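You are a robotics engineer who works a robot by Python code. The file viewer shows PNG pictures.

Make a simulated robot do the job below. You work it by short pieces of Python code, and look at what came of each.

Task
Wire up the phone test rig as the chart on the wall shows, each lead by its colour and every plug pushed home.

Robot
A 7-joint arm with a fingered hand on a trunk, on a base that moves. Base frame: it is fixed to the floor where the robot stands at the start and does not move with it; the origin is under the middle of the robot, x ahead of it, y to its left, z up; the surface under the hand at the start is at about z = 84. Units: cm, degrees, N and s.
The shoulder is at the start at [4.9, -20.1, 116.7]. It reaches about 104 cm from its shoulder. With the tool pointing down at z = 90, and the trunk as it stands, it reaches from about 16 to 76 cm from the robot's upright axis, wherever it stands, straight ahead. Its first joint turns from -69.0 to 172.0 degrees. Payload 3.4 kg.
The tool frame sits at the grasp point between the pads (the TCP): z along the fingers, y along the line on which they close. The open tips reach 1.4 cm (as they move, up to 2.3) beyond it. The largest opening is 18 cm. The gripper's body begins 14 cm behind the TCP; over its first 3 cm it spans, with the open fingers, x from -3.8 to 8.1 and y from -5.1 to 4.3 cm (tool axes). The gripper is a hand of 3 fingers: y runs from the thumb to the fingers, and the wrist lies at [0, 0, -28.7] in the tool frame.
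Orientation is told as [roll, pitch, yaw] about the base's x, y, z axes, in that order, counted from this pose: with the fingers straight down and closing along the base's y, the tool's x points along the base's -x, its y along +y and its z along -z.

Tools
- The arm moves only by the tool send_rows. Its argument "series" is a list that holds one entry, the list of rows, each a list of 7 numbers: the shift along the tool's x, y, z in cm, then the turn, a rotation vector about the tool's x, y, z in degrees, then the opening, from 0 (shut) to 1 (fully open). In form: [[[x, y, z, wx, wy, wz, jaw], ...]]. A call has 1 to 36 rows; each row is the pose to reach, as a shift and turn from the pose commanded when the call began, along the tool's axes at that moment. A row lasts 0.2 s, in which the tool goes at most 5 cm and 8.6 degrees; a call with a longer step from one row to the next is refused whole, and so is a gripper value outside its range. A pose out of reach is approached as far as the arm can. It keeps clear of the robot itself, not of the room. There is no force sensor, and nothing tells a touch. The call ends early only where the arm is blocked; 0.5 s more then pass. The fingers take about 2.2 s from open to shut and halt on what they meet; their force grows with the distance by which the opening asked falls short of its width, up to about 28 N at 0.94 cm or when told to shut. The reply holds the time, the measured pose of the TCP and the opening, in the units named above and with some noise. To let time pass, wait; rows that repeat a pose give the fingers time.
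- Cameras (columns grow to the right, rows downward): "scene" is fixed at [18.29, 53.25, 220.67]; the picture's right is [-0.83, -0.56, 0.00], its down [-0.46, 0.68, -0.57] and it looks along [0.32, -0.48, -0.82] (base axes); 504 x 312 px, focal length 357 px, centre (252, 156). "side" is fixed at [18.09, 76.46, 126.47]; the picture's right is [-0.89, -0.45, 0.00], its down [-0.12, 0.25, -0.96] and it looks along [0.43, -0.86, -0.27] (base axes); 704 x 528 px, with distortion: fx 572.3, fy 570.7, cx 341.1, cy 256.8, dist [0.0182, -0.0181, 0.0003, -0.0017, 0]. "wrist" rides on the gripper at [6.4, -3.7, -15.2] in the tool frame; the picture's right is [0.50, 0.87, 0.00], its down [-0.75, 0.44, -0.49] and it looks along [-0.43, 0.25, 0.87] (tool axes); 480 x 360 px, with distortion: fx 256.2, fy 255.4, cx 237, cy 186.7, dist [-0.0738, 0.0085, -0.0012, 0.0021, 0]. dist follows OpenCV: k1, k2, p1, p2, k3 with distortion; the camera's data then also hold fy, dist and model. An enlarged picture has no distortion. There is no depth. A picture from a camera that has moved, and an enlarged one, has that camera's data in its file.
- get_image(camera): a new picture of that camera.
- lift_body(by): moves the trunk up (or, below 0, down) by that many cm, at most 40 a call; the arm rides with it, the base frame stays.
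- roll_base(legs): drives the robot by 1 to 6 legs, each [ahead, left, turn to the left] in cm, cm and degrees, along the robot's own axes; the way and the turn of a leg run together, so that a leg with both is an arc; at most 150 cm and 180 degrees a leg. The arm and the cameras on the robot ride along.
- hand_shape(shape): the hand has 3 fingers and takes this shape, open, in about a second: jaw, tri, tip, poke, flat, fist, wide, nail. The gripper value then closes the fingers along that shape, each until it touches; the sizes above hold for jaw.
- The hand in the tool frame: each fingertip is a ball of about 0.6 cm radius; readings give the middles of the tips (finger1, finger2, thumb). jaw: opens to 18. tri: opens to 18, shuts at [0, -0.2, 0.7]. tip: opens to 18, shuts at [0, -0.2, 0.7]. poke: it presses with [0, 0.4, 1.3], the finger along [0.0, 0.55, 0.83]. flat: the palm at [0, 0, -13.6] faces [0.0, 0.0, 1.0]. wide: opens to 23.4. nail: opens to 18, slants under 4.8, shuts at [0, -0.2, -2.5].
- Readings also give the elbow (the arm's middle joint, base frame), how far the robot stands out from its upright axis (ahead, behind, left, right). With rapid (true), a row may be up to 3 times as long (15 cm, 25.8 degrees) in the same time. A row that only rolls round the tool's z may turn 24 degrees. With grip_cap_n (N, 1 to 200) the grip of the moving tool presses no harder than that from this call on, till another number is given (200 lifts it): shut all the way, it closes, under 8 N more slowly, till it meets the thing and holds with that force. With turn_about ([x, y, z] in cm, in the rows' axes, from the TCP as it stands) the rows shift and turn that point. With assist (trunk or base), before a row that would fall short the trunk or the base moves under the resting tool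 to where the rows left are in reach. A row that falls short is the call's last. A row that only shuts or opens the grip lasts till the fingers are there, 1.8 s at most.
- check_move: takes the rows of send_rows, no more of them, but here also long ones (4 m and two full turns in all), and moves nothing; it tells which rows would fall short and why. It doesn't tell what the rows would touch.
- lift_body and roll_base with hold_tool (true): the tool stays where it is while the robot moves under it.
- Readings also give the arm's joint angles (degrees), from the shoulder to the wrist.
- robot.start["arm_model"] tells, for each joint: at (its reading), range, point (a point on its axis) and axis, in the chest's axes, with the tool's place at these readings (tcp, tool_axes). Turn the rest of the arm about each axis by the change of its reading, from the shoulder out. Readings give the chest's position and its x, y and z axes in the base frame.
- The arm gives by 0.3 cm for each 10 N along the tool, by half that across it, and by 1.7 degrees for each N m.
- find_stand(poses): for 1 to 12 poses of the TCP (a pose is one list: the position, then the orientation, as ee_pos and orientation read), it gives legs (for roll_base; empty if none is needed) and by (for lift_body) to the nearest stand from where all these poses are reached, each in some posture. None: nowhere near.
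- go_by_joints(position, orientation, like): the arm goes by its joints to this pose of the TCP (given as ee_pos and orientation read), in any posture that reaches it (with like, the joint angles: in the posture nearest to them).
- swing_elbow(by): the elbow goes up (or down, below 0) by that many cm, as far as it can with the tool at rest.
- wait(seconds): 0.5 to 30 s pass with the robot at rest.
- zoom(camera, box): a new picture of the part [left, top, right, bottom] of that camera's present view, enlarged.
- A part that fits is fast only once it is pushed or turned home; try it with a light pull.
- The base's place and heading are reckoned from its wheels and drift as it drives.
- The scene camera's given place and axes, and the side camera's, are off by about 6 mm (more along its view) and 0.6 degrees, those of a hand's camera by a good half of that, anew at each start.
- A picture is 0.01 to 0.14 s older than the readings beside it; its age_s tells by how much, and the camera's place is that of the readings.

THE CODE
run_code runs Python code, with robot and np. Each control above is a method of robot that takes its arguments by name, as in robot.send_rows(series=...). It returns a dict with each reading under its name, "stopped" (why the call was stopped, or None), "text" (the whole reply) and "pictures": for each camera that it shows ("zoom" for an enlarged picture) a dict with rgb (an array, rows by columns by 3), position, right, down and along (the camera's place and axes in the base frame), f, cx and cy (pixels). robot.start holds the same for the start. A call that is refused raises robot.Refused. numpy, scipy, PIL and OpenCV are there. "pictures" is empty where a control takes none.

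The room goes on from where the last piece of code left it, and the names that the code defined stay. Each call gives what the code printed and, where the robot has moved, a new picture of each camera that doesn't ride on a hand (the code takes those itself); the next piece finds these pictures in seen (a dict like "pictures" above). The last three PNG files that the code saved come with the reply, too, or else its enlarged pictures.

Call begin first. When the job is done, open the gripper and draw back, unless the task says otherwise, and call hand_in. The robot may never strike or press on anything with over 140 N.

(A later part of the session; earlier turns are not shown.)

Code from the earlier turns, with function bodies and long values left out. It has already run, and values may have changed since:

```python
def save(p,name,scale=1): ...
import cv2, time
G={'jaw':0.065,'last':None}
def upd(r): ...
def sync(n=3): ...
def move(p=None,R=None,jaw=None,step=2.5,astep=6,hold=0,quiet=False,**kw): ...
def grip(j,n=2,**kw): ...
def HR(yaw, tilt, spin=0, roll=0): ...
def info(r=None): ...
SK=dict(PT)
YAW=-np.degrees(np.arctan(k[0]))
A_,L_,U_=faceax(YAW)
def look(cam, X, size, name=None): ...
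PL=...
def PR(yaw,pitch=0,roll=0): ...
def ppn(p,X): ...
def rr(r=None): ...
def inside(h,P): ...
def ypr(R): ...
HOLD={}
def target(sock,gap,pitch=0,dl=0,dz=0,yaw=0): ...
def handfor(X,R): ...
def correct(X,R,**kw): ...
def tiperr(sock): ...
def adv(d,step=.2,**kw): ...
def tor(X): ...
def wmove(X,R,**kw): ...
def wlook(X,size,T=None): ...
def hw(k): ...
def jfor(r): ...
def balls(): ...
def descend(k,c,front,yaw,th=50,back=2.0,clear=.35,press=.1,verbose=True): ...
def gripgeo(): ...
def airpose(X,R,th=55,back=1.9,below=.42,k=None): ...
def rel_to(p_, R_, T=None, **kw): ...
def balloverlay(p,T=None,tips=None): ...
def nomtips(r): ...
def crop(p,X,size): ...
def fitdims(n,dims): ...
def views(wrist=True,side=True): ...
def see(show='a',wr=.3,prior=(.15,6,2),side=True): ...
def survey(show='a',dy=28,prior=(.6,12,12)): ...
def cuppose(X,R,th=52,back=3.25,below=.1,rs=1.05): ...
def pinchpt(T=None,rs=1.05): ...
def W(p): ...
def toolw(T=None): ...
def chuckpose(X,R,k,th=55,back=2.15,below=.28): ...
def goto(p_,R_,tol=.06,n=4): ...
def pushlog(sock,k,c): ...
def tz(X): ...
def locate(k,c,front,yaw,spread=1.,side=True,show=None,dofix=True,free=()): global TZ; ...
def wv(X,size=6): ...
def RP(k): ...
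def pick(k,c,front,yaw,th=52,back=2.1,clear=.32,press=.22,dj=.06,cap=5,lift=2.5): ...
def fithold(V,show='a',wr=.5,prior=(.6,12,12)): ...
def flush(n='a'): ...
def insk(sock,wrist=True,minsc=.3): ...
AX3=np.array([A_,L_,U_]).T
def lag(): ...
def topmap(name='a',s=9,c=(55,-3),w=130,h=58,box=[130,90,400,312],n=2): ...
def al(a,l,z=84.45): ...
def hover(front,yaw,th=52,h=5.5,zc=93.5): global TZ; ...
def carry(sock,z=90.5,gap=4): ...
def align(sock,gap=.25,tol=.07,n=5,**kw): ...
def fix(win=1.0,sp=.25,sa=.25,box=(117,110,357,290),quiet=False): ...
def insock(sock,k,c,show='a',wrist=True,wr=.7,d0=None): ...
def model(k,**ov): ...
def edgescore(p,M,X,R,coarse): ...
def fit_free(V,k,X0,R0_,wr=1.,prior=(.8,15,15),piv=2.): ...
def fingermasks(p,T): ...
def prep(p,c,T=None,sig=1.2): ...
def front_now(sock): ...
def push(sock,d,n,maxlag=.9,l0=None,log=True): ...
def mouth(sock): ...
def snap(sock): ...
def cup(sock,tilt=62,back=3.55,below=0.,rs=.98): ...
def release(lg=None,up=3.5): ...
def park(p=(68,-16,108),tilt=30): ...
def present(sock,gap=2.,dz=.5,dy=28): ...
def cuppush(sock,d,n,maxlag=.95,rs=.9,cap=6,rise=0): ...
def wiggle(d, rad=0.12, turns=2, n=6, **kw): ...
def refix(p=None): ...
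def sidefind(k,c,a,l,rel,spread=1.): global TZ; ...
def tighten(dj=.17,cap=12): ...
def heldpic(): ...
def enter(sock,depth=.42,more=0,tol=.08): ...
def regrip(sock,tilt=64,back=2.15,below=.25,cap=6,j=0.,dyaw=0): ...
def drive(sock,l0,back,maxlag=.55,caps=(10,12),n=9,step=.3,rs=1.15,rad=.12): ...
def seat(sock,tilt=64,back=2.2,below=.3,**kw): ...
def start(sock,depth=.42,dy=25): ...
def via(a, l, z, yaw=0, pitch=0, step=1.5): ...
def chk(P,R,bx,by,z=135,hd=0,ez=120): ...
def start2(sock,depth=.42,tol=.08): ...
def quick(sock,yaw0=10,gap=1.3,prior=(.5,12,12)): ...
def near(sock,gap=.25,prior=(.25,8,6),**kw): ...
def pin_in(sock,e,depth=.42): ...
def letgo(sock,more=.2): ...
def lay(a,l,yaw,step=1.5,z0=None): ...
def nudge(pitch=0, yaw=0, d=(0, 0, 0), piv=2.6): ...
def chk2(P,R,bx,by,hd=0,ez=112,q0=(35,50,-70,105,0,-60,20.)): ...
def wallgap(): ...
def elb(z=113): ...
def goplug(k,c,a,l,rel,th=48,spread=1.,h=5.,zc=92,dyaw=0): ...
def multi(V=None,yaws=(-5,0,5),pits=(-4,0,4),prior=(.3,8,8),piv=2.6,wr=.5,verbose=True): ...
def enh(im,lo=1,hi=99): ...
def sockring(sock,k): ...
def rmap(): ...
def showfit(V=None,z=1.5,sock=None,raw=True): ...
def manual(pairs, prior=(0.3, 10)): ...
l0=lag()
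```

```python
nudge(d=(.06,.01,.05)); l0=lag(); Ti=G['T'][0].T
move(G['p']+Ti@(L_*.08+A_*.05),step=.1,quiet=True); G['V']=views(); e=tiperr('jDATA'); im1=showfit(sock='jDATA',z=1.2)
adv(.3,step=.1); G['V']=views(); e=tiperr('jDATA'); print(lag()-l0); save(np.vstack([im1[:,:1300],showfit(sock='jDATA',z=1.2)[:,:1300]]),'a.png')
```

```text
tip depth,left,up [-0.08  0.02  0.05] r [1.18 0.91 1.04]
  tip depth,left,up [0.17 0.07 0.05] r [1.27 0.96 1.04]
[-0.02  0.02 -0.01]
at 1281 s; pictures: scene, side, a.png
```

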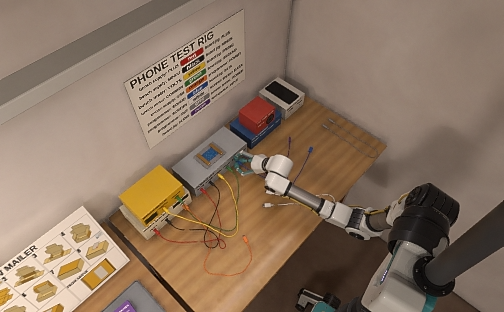

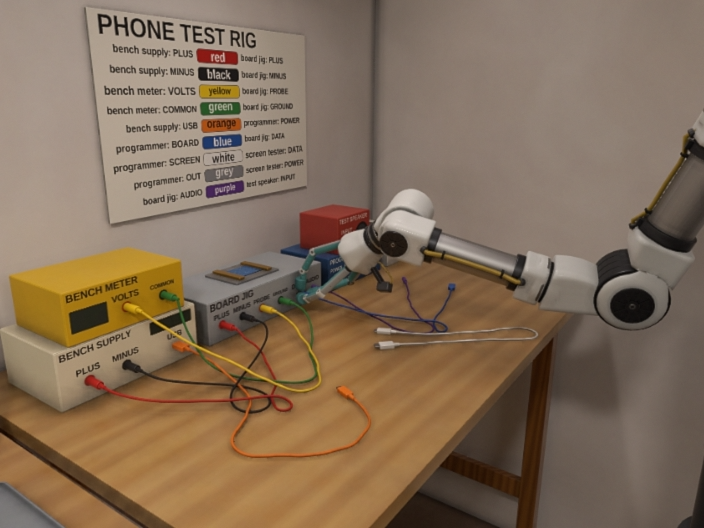

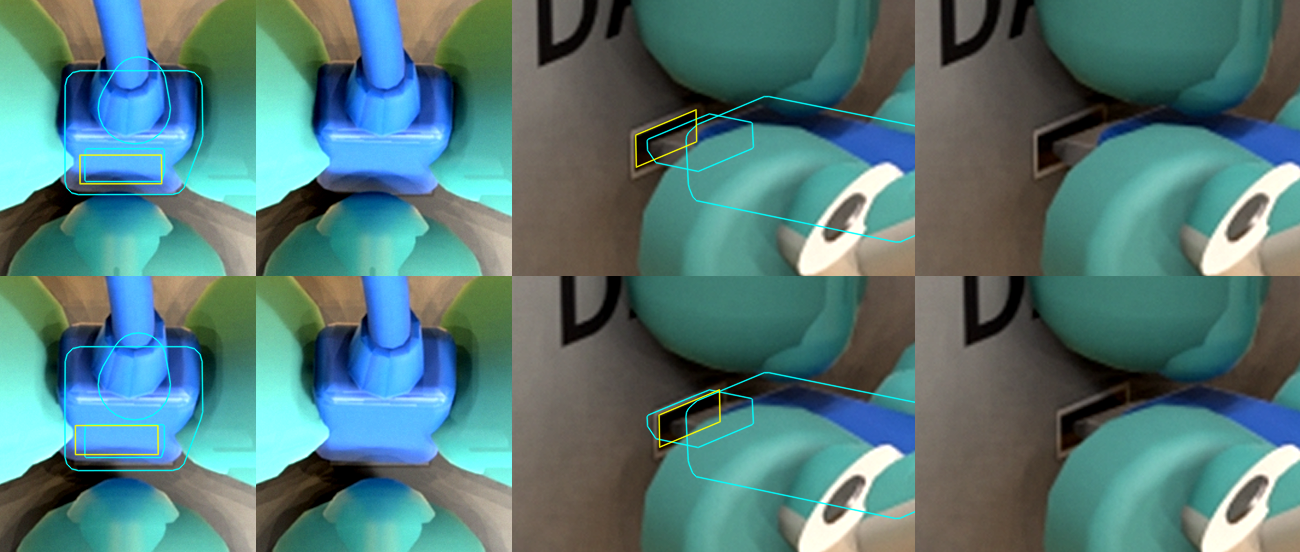

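```python
a=look('side',SK['jDATA'],3); u,v=ppn(a,SK['jDATA'][None])[0]; s=a['f']/((SK['jDATA']-a['position'])@a['along']); w=int(s*1.2)
A1=cv2.resize(enh(a['rgb'][int(v)-w:int(v)+w,int(u)-w:int(u)+w]),(560,560),interpolation=cv2.INTER_CUBIC)
b=wlook(SK['jDATA']+U_*.1,2.6,G['Tn']); g_=(np.clip(b['rgb']/255.*1.8,0,1)**.6*255).astype('u1')
save(np.hstack([A1,cv2.resize(g_,(747,560),interpolation=cv2.INTER_CUBIC)]),'a.png'); print(s,b['f'],rr())
```

```text
57.91381758352197 3044.2 [1.27 0.96 1.04]
at 1281 s; pictures: a.png
```

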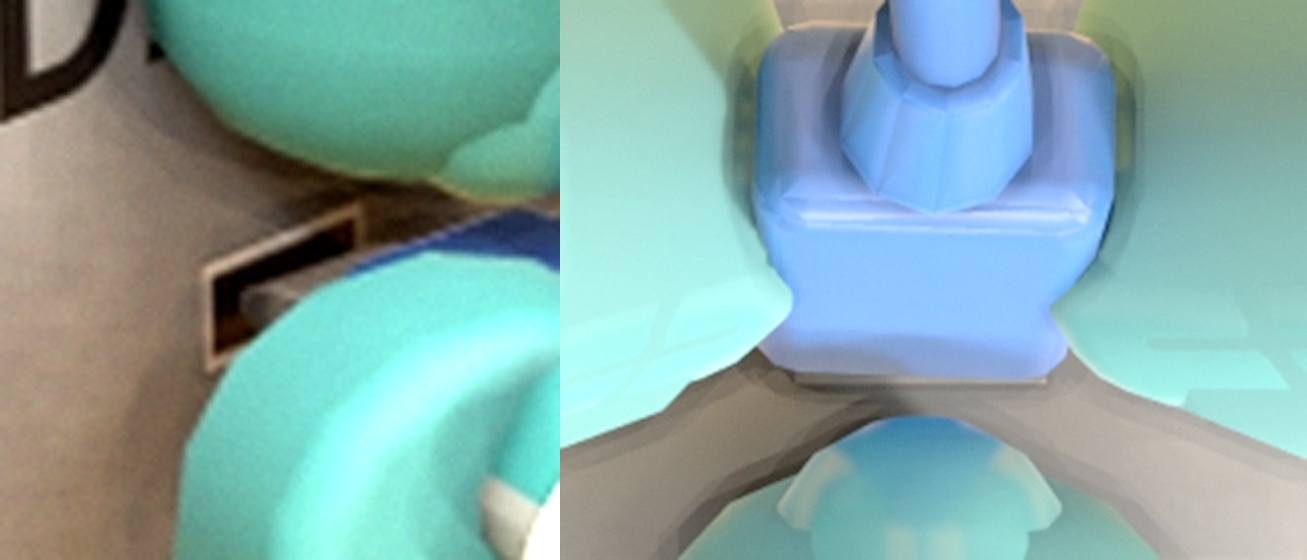

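```python
def closeup(sock,z=420,wd=2.6):
    G['Tn']=fix(quiet=True)[0]
    a=look('side',SK[sock],3); u,v=ppn(a,SK[sock][None])[0]; s=a['f']/((SK[sock]-a['position'])@a['along']); w=int(s*1.2)
    A1=cv2.resize(enh(a['rgb'][int(v)-w:int(v)+w,int(u)-w:int(u)+w]),(z,z),interpolation=cv2.INTER_CUBIC)
    b=wlook(SK[sock]+U_*.1,wd,G['Tn']); im=b['rgb']/255.; g_=(np.clip(im/np.percentile(im.max(2),97),0,1)**.7*255).astype('u1')
    G['cs']=b['f']/((SK[sock]-b['position'])@b['along'])*z/360
    return np.hstack([A1,cv2.resize(g_,(z*4//3,z),interpolation=cv2.INTER_CUBIC)])
def sh(a=0,l=0,u=0,step=.1,**kw): move(G['p']+G['T'][0].T@(A_*a+L_*l+U_*u),step=step,quiet=True,**kw)
sh(-.06,.08,.03); save(closeup('jDATA',560),'a.png'); print(G['cs'],rr())
```

```text
235.52426302836966 [1.27 1.   1.24]
at 1282 s; pictures: scene, side, a.png
```

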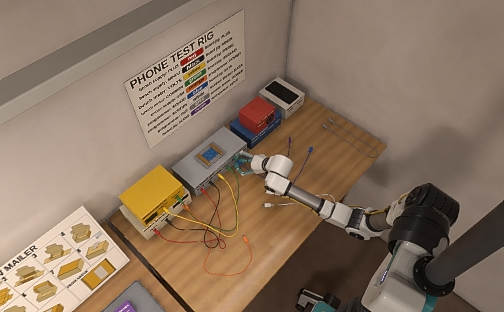

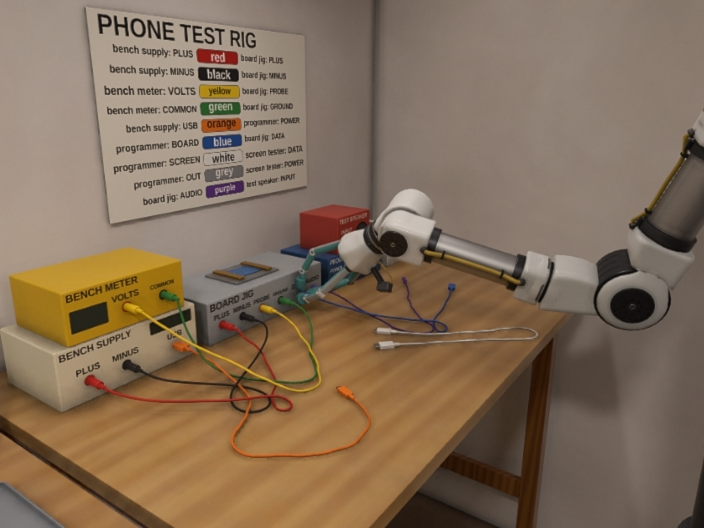

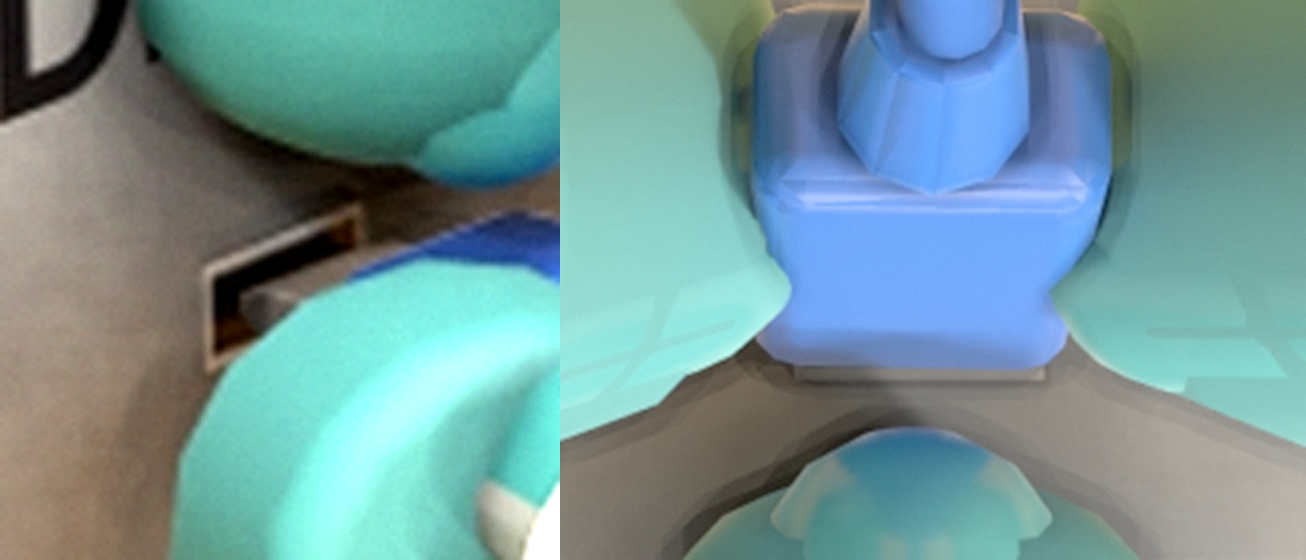

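```python
c0=toolw(G['Tn'])[0]; sh(-.03,.15,.05); im=closeup('jDATA',560); print((toolw(G['Tn'])[0]-c0)@AX3,rr()); save(im,'a.png')
```

```text
[-0.06  0.25  0.07] [1.27 1.   1.24]
at 1283 s; pictures: scene, side, a.png
```

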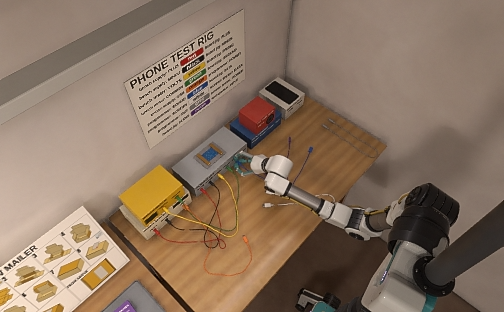

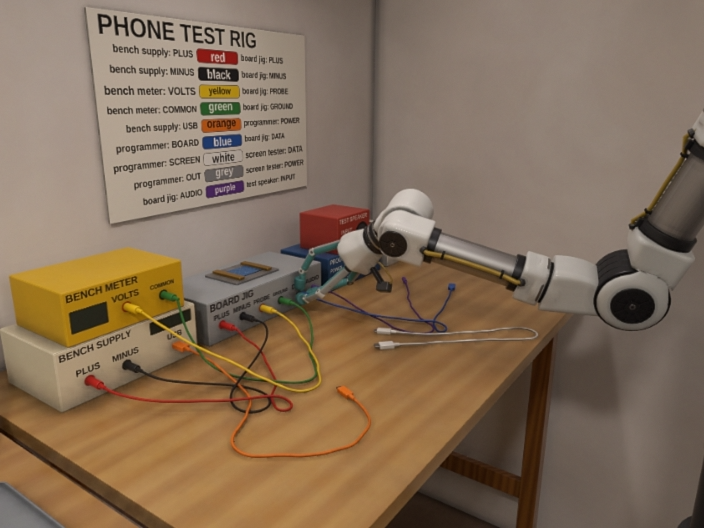

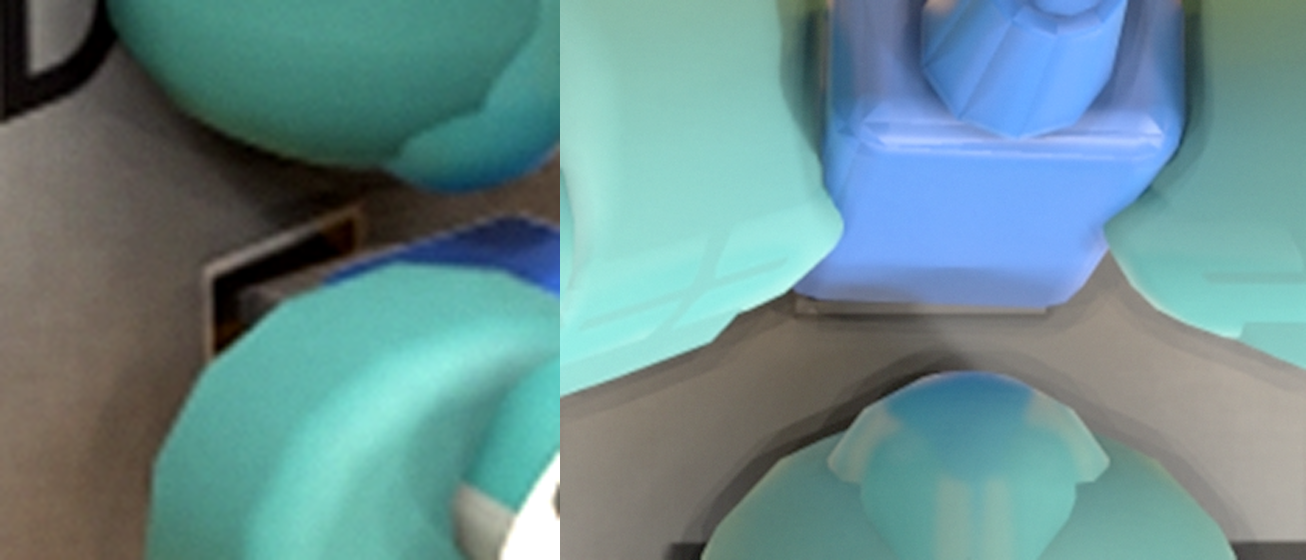

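```python
c0=toolw(G['Tn'])[0]; sh(.22,-.04,.02); im=closeup('jDATA',560); print((toolw(G['Tn'])[0]-c0)@AX3,rr()); save(im,'a.png')
```

```text
[ 0.21 -0.08  0.06] [1.27 1.   1.24]
at 1284 s; pictures: scene, side, a.png
```

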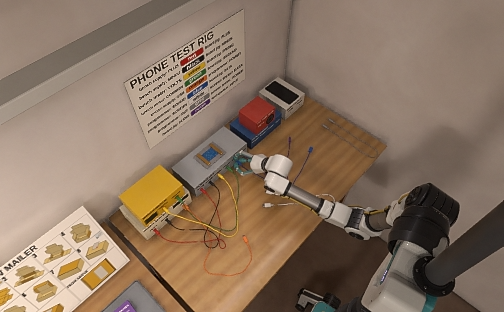

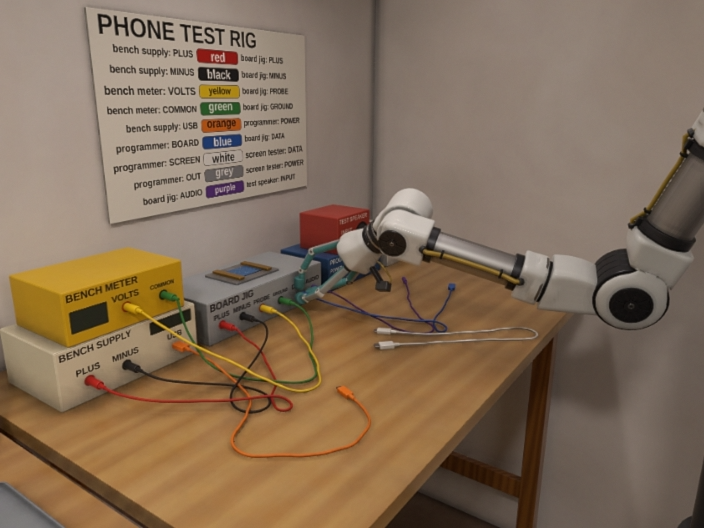

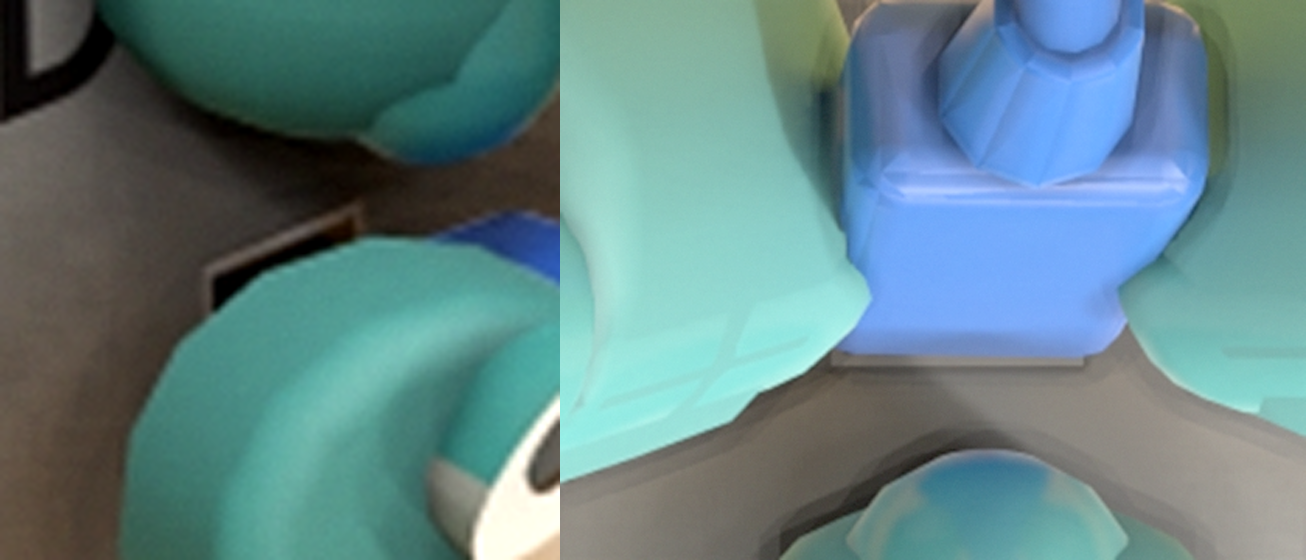

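```python
sh(0,-.1,-.15,step=.1); grip(jfor(2.15),grip_cap_n=200); G['log']=[]; g=insk('jDATA'); G['log']=[closeup('jDATA',420)]+G['log']; flush()
```

```text
jDATA gap 3.25 (depth -2.59) yaw 8.3 pitch 43.7 roll -4.6 off [ 0.02 -0.07] [0.13, -0.04] [0.73, -0.16]
at 1286 s; pictures: scene, side, a.png
```

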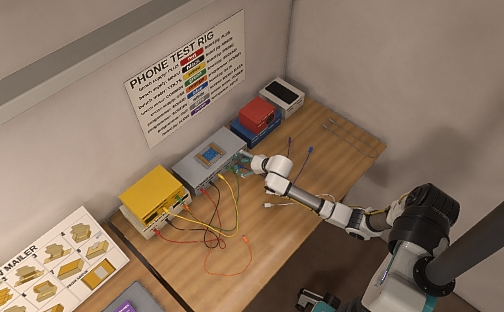

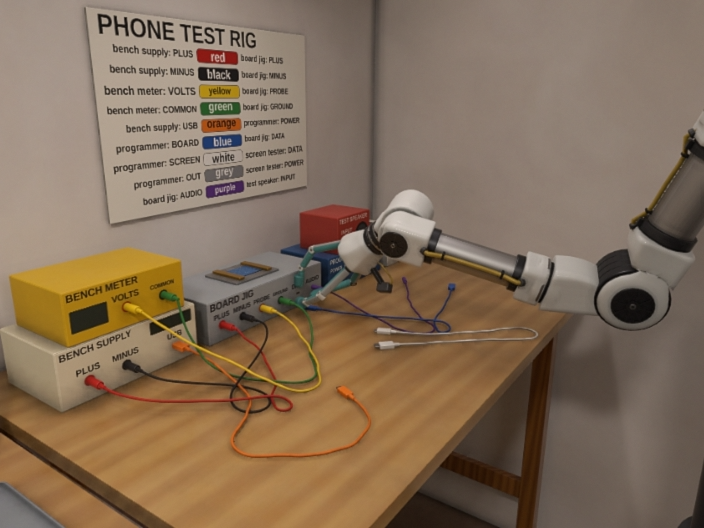

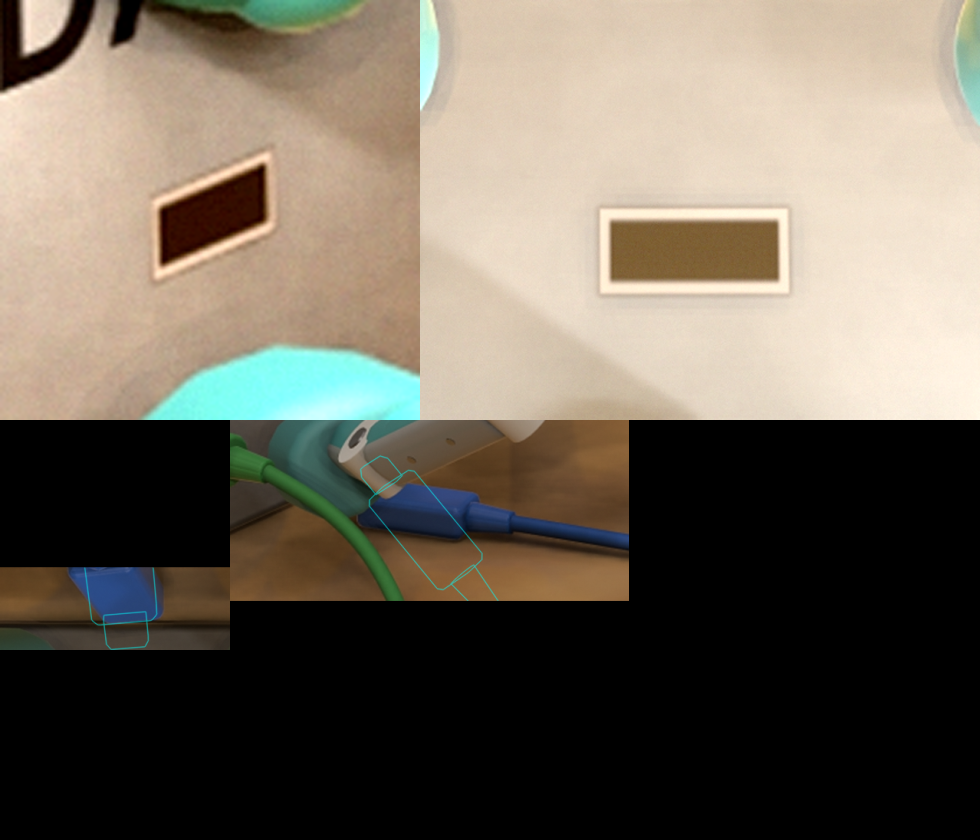

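```python
sh(-2.5,0,3,step=1)
f,y=goplug('C','blue',76.2,-7,15,th=50,spread=1.5,h=5.5,zc=90.5); info()
```

```text
side: a,l 76.2 -7.3 rel yaw 14.7 score 1.08
[14.6, 18.6, -10.0, 99.4, 15.1, -59.8, -52.4] el [15.52, -20.93, 99.57] out [74.0, 26.9, 26.4, 39.3] base [1.19, 10.51, 0.5] ch [1.47, 9.88, 134.68]
wall gap 36.1
plug [ 74.27 -18.45  84.27] (a,l 76.2 -7.2) yaw 6.2 score 0.99 {}
[14.6, 18.6, -10.0, 99.4, 15.1, -59.8, -52.4] el [15.52, -20.93, 99.57] out [74.0, 26.9, 26.4, 39.3] base [1.19, 10.51, 0.5] ch [1.47, 9.88, 134.68]
at 1290 s; pictures: scene, side, a.png
```

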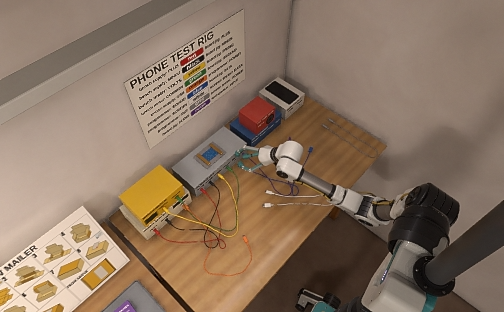

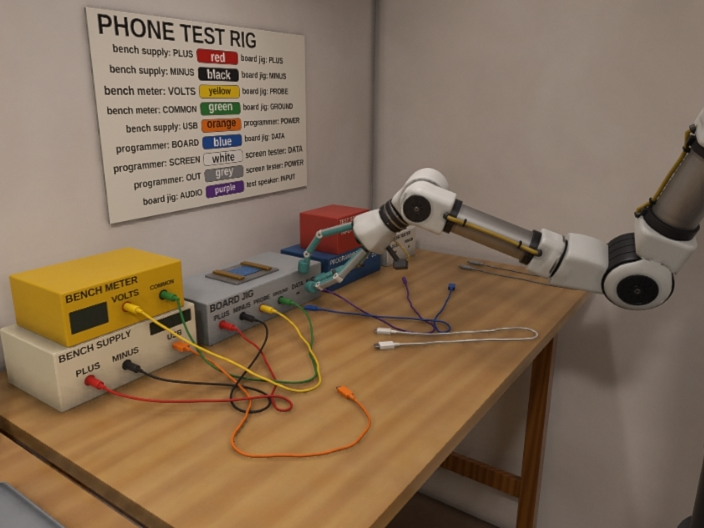

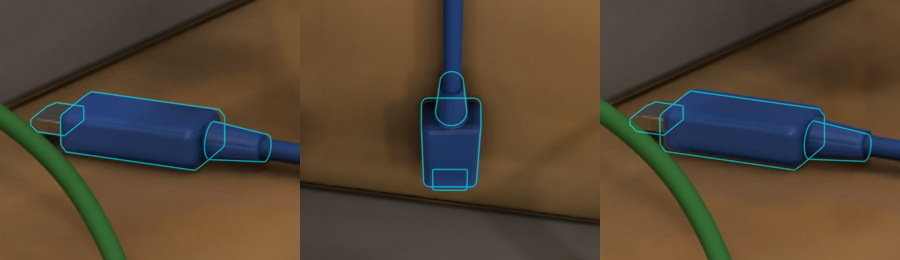

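```python
pick('C','blue',f,y,th=50,back=2.15,press=.3,dj=.1,cap=5,lift=1.5)
quick('jDATA',yaw0=0,gap=.7,prior=(.4,10,8)); tiperr('jDATA'); save(showfit(sock='jDATA'),'a.png')
```

```text
centre -0.00 axial 0.08 yaw 0.1 sc 0.93; ez 0.10 down [0.14 0.27 0.57] [0.81 2.87 0.88] [1.84 1.89 1.5 ]
closed [1.36 0.64 1.01] lifted [1.35 1.16 1.29]
pnp: few 3
  in hand [-0.02  0.06  0.07] [-2.14  2.8 ] ypr [ 3.18 -2.12  0.94] [0.49, 0.08]
  pinch 2.01 behind, 0.24 above axis; top tip 0.83 behind, 1.73 above; lean 50.0
  tip depth,left,up [-0.5   0.31  0.08] r [1.45 1.27 1.22]
at 1300 s; pictures: scene, side, a.png
```

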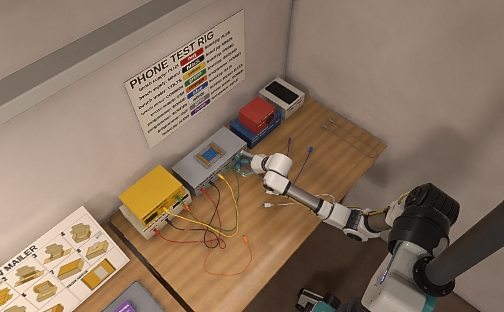

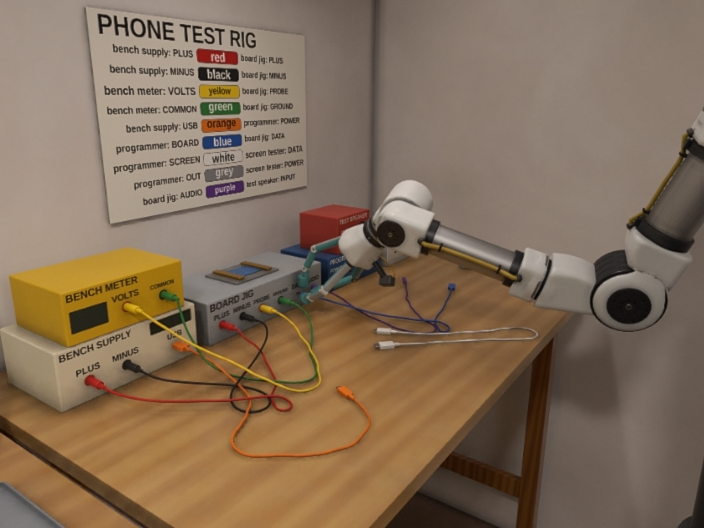

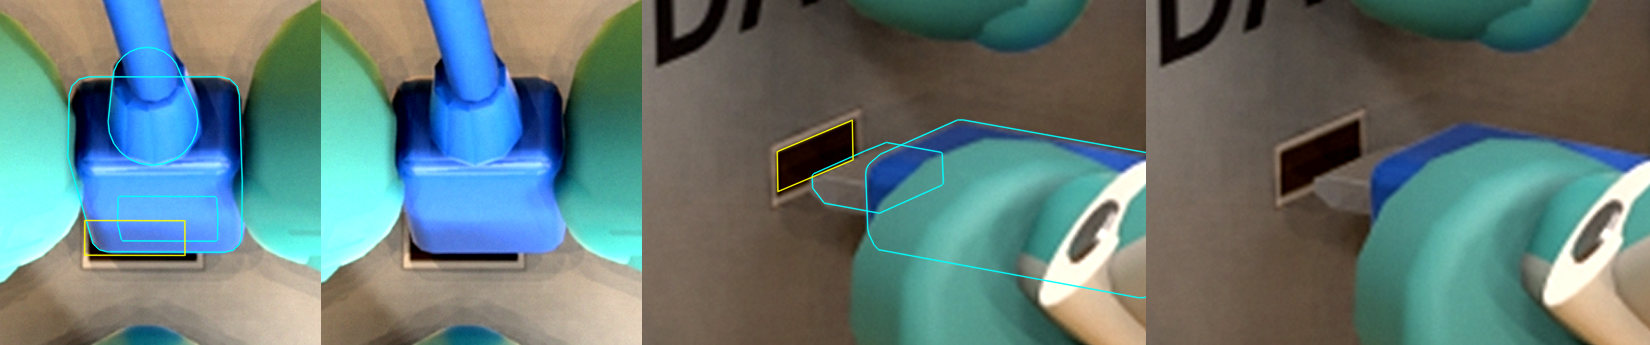

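```python
grip(jfor(1.1),3,grip_cap_n=7); print(rr()); see(None,wr=.5,prior=(.2,6,5)); gripgeo()
correct(*target('jDATA',.2,dl=.07,dz=.05),astep=5); see(None,wr=.5,prior=(.15,6,4)); e=tiperr('jDATA'); save(showfit(sock='jDATA'),'a.png')
```

```text
[1.33 0.69 1.02]
  in hand [0.07 0.08 0.14] [ 0.47 -4.46] ypr [-1.51 -1.79  1.81] [0.23, 0.16]
  pinch 2.01 behind, 0.25 above axis; top tip 1.40 behind, 1.26 above; lean 49.7
  in hand [-0.02 -0.02  0.01] [-0.55 -0.36] ypr [-0.35 -0.48  1.76] [0.26, 0.21]
  tip depth,left,up [-0.3   0.13  0.08] r [1.33 0.69 1.02]
at 1301 s; pictures: scene, side, a.png
```

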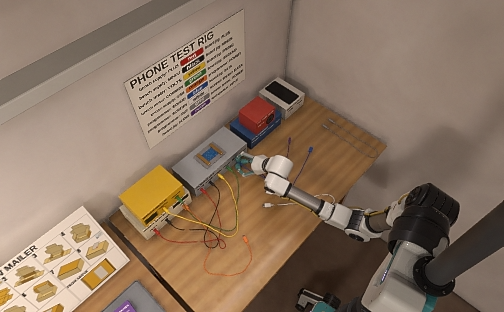

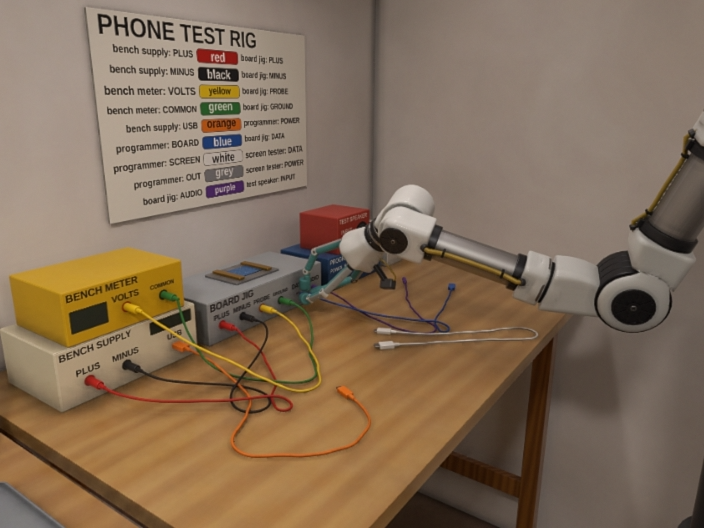

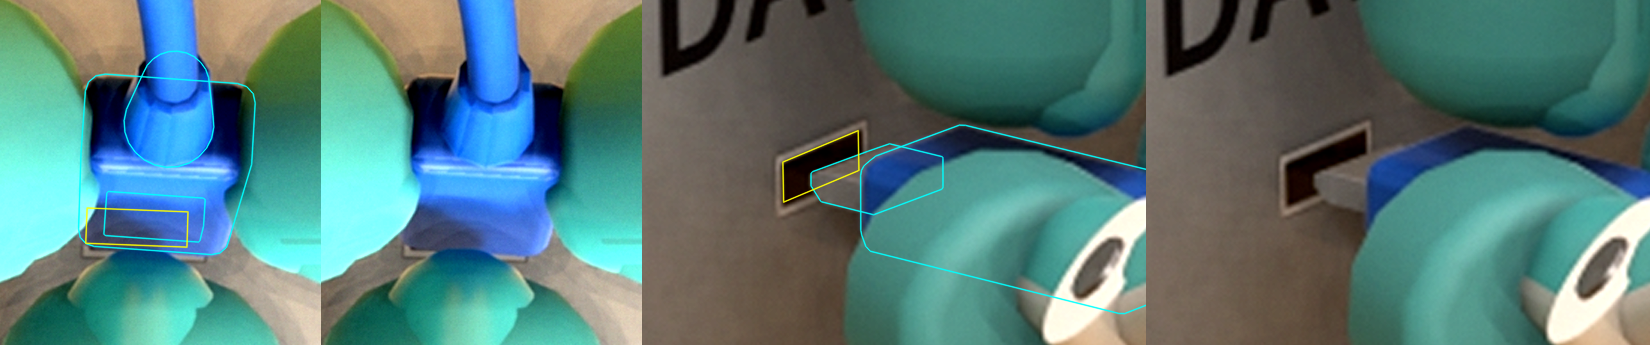

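```python
def spiral(d,r0=.05,r1=.17,turns=4,n=8,ky=1.,**kw):
    Tt=G['T'][0].T; N=turns*n; rows=[]
    for i in range(1,N+3):
        s=min(1,i/N); a=2*np.pi*i/n; r_=(r0+(r1-r0)*np.sin(np.pi*min(1,s)*.85))*(i<=N)
        v=G['R'].T@(Tt@(A_*d*s+r_*(L_*np.sin(a)*ky+U_*np.cos(a)))); rows.append([*map(float,v),0,0,0,float(G['jaw'])])
    r=upd(robot.send_rows(series=[rows],**kw)); G['p']=G['p']+Tt@A_*d
    if r['stopped']: print(r['text']); sync(); raise RuntimeError('stopped')
l0=lag(); sh(.2,-.05,0); spiral(.35); G['V']=views(); e=tiperr('jDATA'); print(lag()-l0); save(showfit(sock='jDATA'),'a.png')
```

```text
tip depth,left,up [ 0.17 -0.05  0.02] r [1.26 0.5  1.02]
[-0.08 -0.12 -0.05]
at 1309 s; pictures: scene, side, a.png
```

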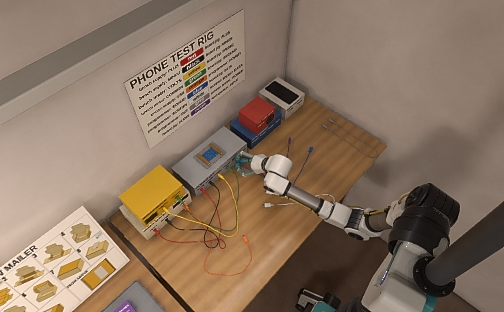

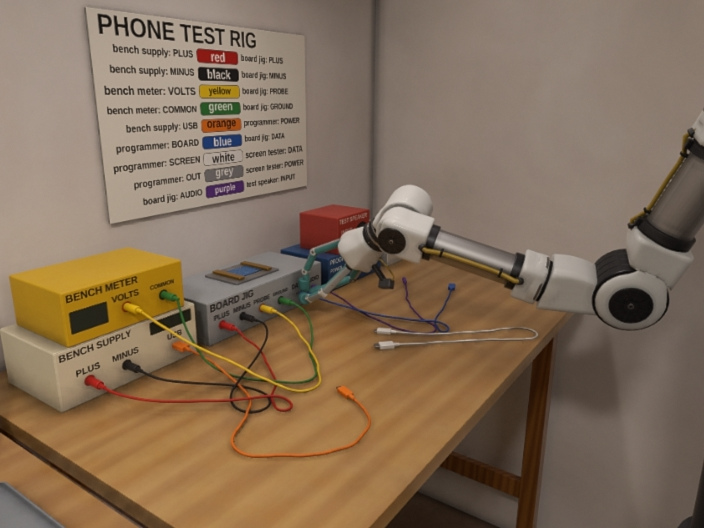

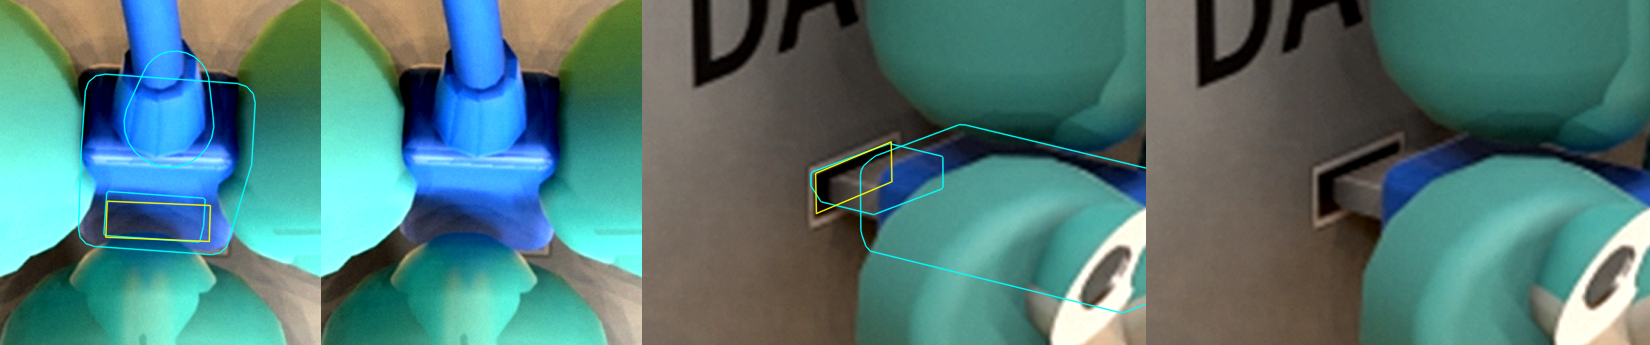

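```python
save(closeup('jDATA',560),'a.png'); print(lag()-l0, rr())
```

```text
[-0.08 -0.12 -0.05] [1.26 0.5  1.02]
at 1309 s; pictures: a.png
```

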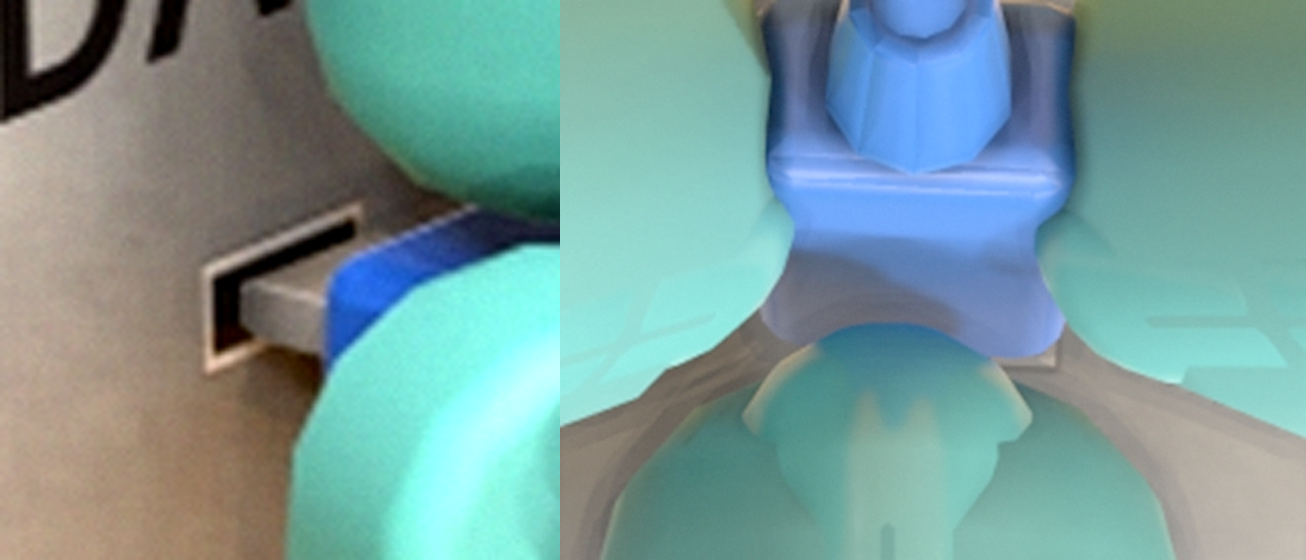

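```python
sh(0,.08,0,grip_cap_n=25); print(rr()); sh(.45,0,0,step=.25); im=closeup('jDATA',500); print(lag()-l0, rr()); save(im,'a.png')
```

```text
[1.26 0.79 1.22]
[-0.02 -0.14 -0.09] [1.07 0.63 1.07]
at 1311 s; pictures: scene, side, a.png
```

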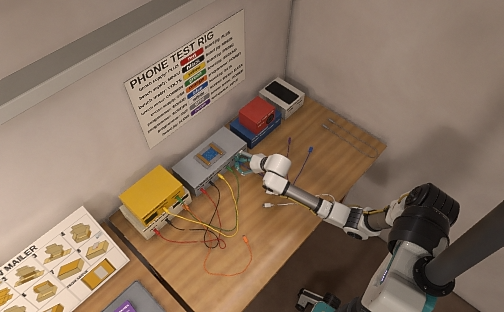

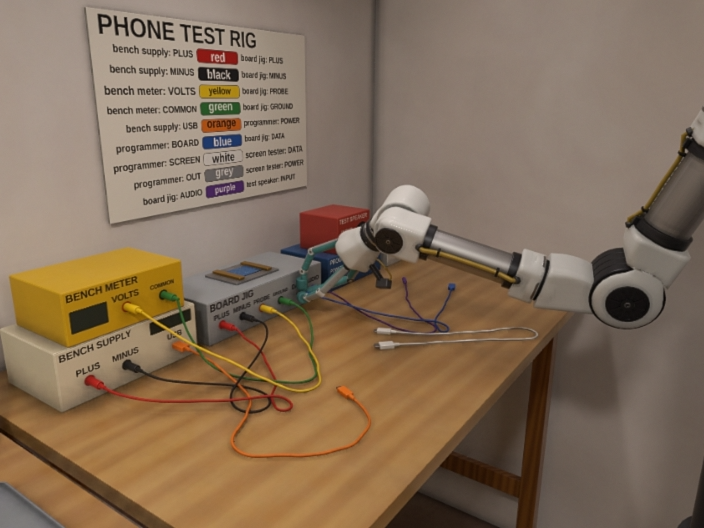

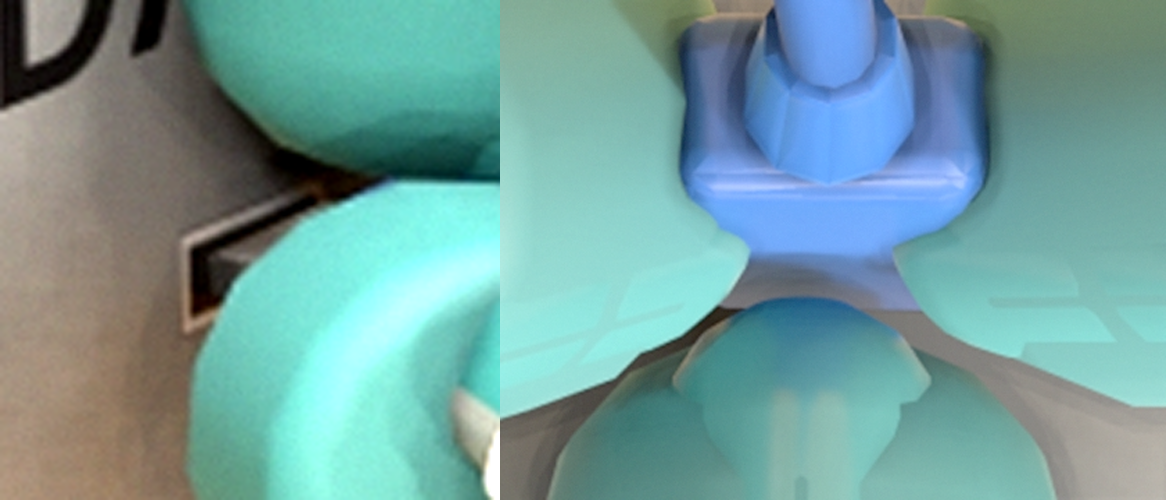

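```python
grip(jfor(2.15),grip_cap_n=200); G['log']=[]; g=insk('jDATA'); G['log']=[closeup('jDATA',420,wd=4)]+G['log']; flush()
```

```text
jDATA gap 0.65 (depth 0.01) yaw 12.3 pitch 14.7 roll -4.4 off [0.   0.01] [1.25, 0.41] [1.59, 0.53]
at 1313 s; pictures: scene, side, a.png
```

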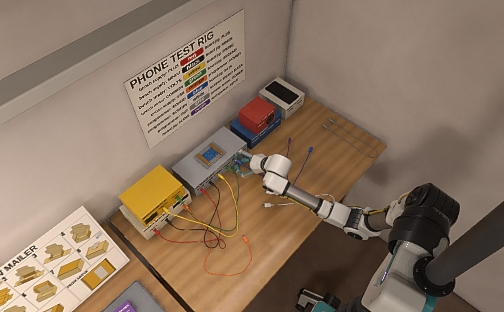

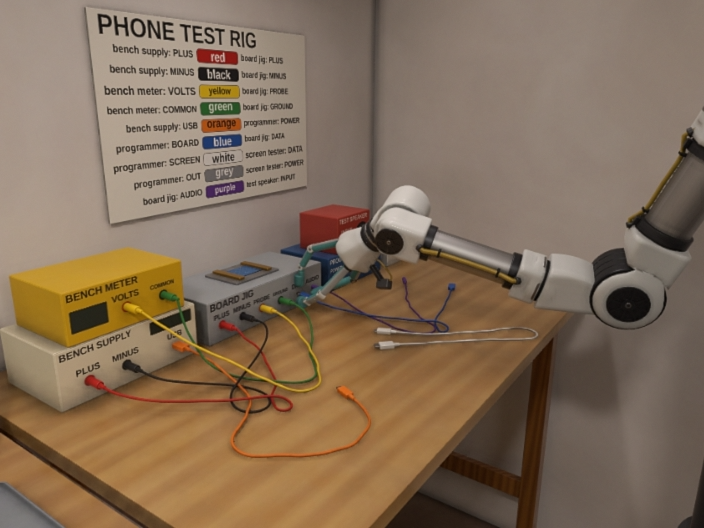

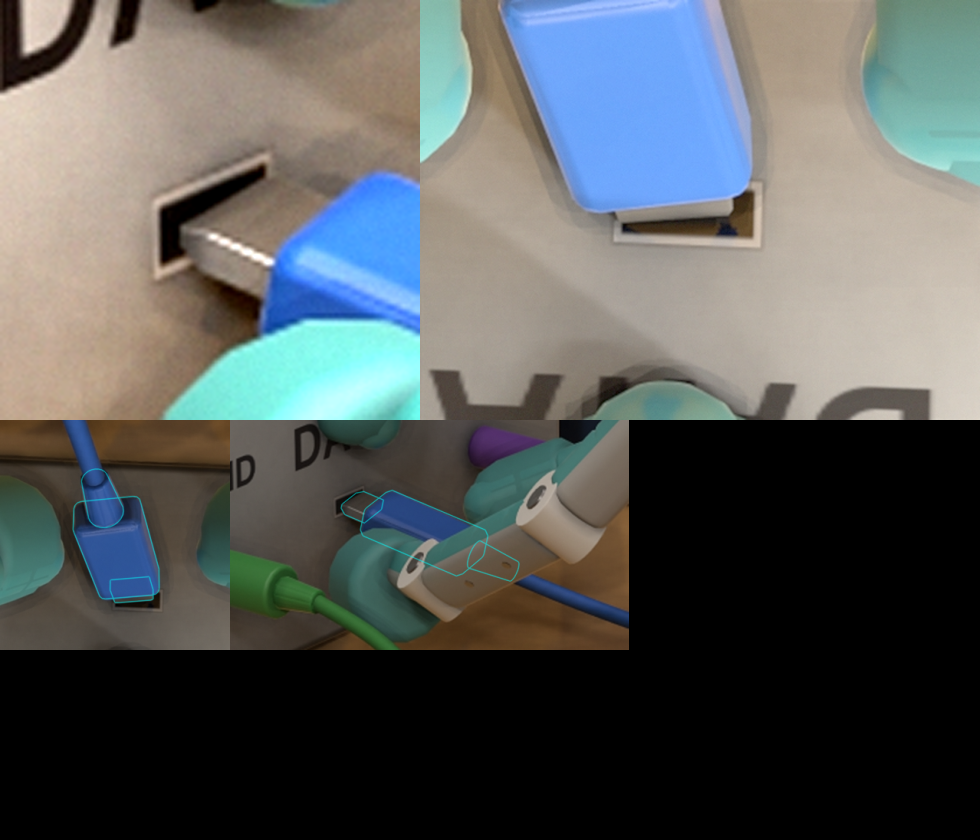

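```python
def level(sock,back,tilt,fwd=.08,dz=0.,dl=0.,below=.15):
    # swing the gripped plug about its tip onto the socket's axis; the hand ends at this tilt
    X,R=G['plug']; k=HOLD['k']; tip=X+R[:,0]*PL[k]['pin']; P0=X-R[:,0]*back-R[:,2]*below
    c,Rh=toolw(G['Tn']); loc=Rh.T@(P0-c); R1=HR(YAW,tilt,-30)
    P1=SK[sock]+A_*((tip-SK[sock])@A_+fwd-PL[k]['pin']-back)+L_*(dl+G.get('bl',0))+U_*(dz-below+G.get('bu',0))
    rel_to(P1-R1@loc,R1,step=.3,astep=3); G['loc']=loc
G['log']=[]; yw=ypr(G['plug'][1])[0]-YAW; G['bl']=.07; G['bu']=.04
regrip('jDATA',tilt=60,back=2.1,below=.15,cap=7,j=0.,dyaw=yw); G['log'].append(closeup('jDATA',345,wd=4))
level('jDATA',2.1,58); G['log'].append(closeup('jDATA',345,wd=4)); print(rr()); flush(); l0=lag()
```

```text
regrip (array([ 0.02,  0.01, -0.02]), 2) [1.21 0.65 1.12]
[1.21 0.32 0.97]
at 1319 s; pictures: scene, side, a.png
```

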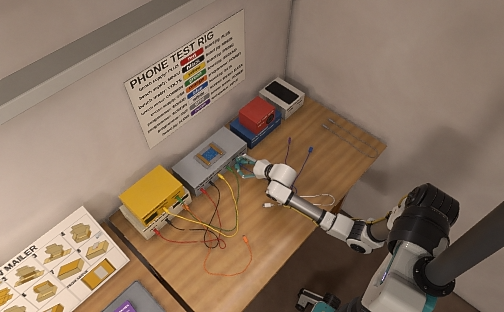

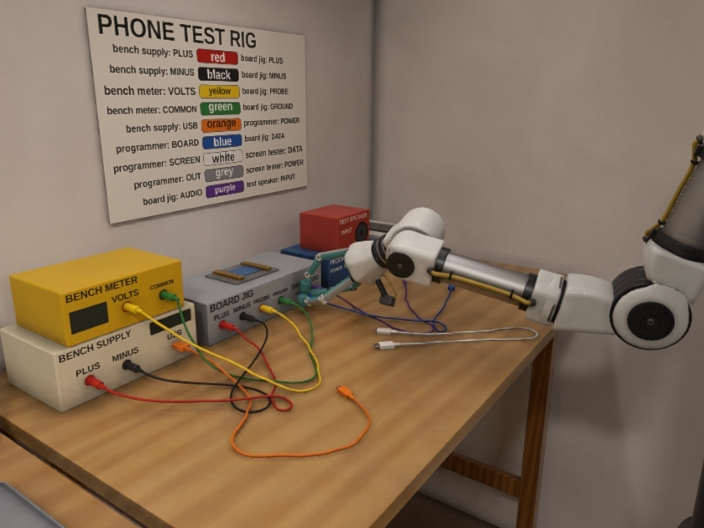

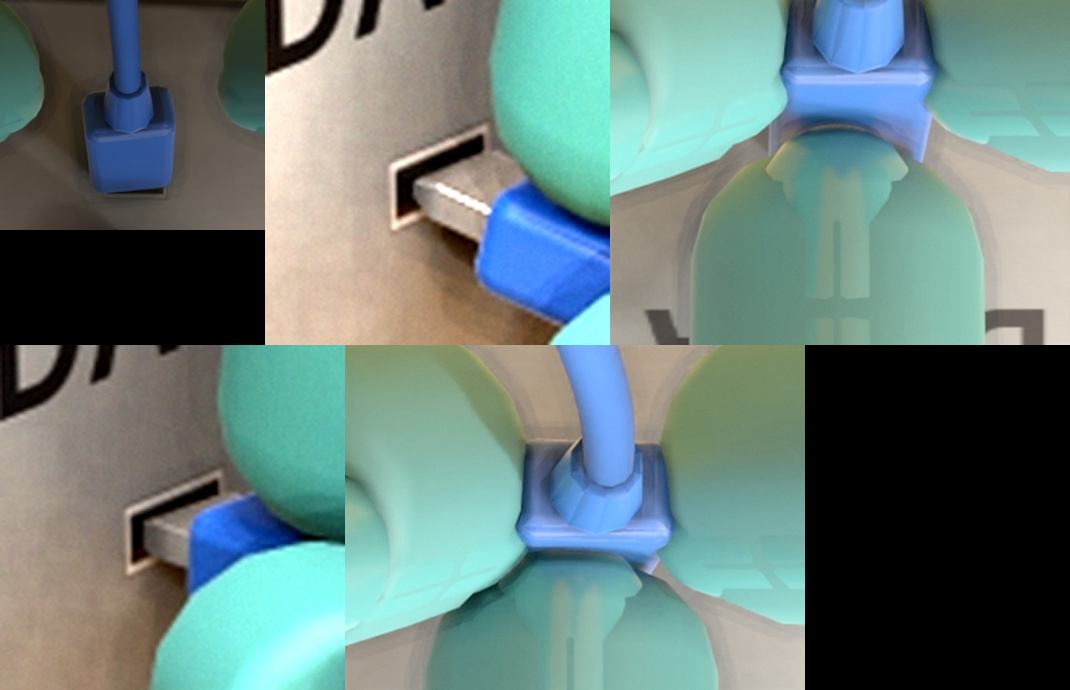

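```python
def sideup(sock,z=300):
    a=look('side',SK[sock],3); u,v=ppn(a,SK[sock][None])[0]; s=a['f']/((SK[sock]-a['position'])@a['along']); w=int(s*1.2)
    return cv2.resize(enh(a['rgb'][int(v)-w:int(v)+w,int(u)-int(w*.6):int(u)+int(w*2)]),(int(z*1.3),z),interpolation=cv2.INTER_CUBIC)
G['log']=[]
for cap in(12,14):
    wiggle(.25,rad=.1,turns=1,grip_cap_n=cap); G['log'].append(closeup('jDATA',320,wd=4)); print(lag()-l0,rr())
flush()
```

```text
[-0.1   0.    0.08] [1.2  0.22 1.  ]
[-0.18  0.01  0.14] [1.2  0.22 1.  ]
at 1322 s; pictures: scene, side, a.png
```

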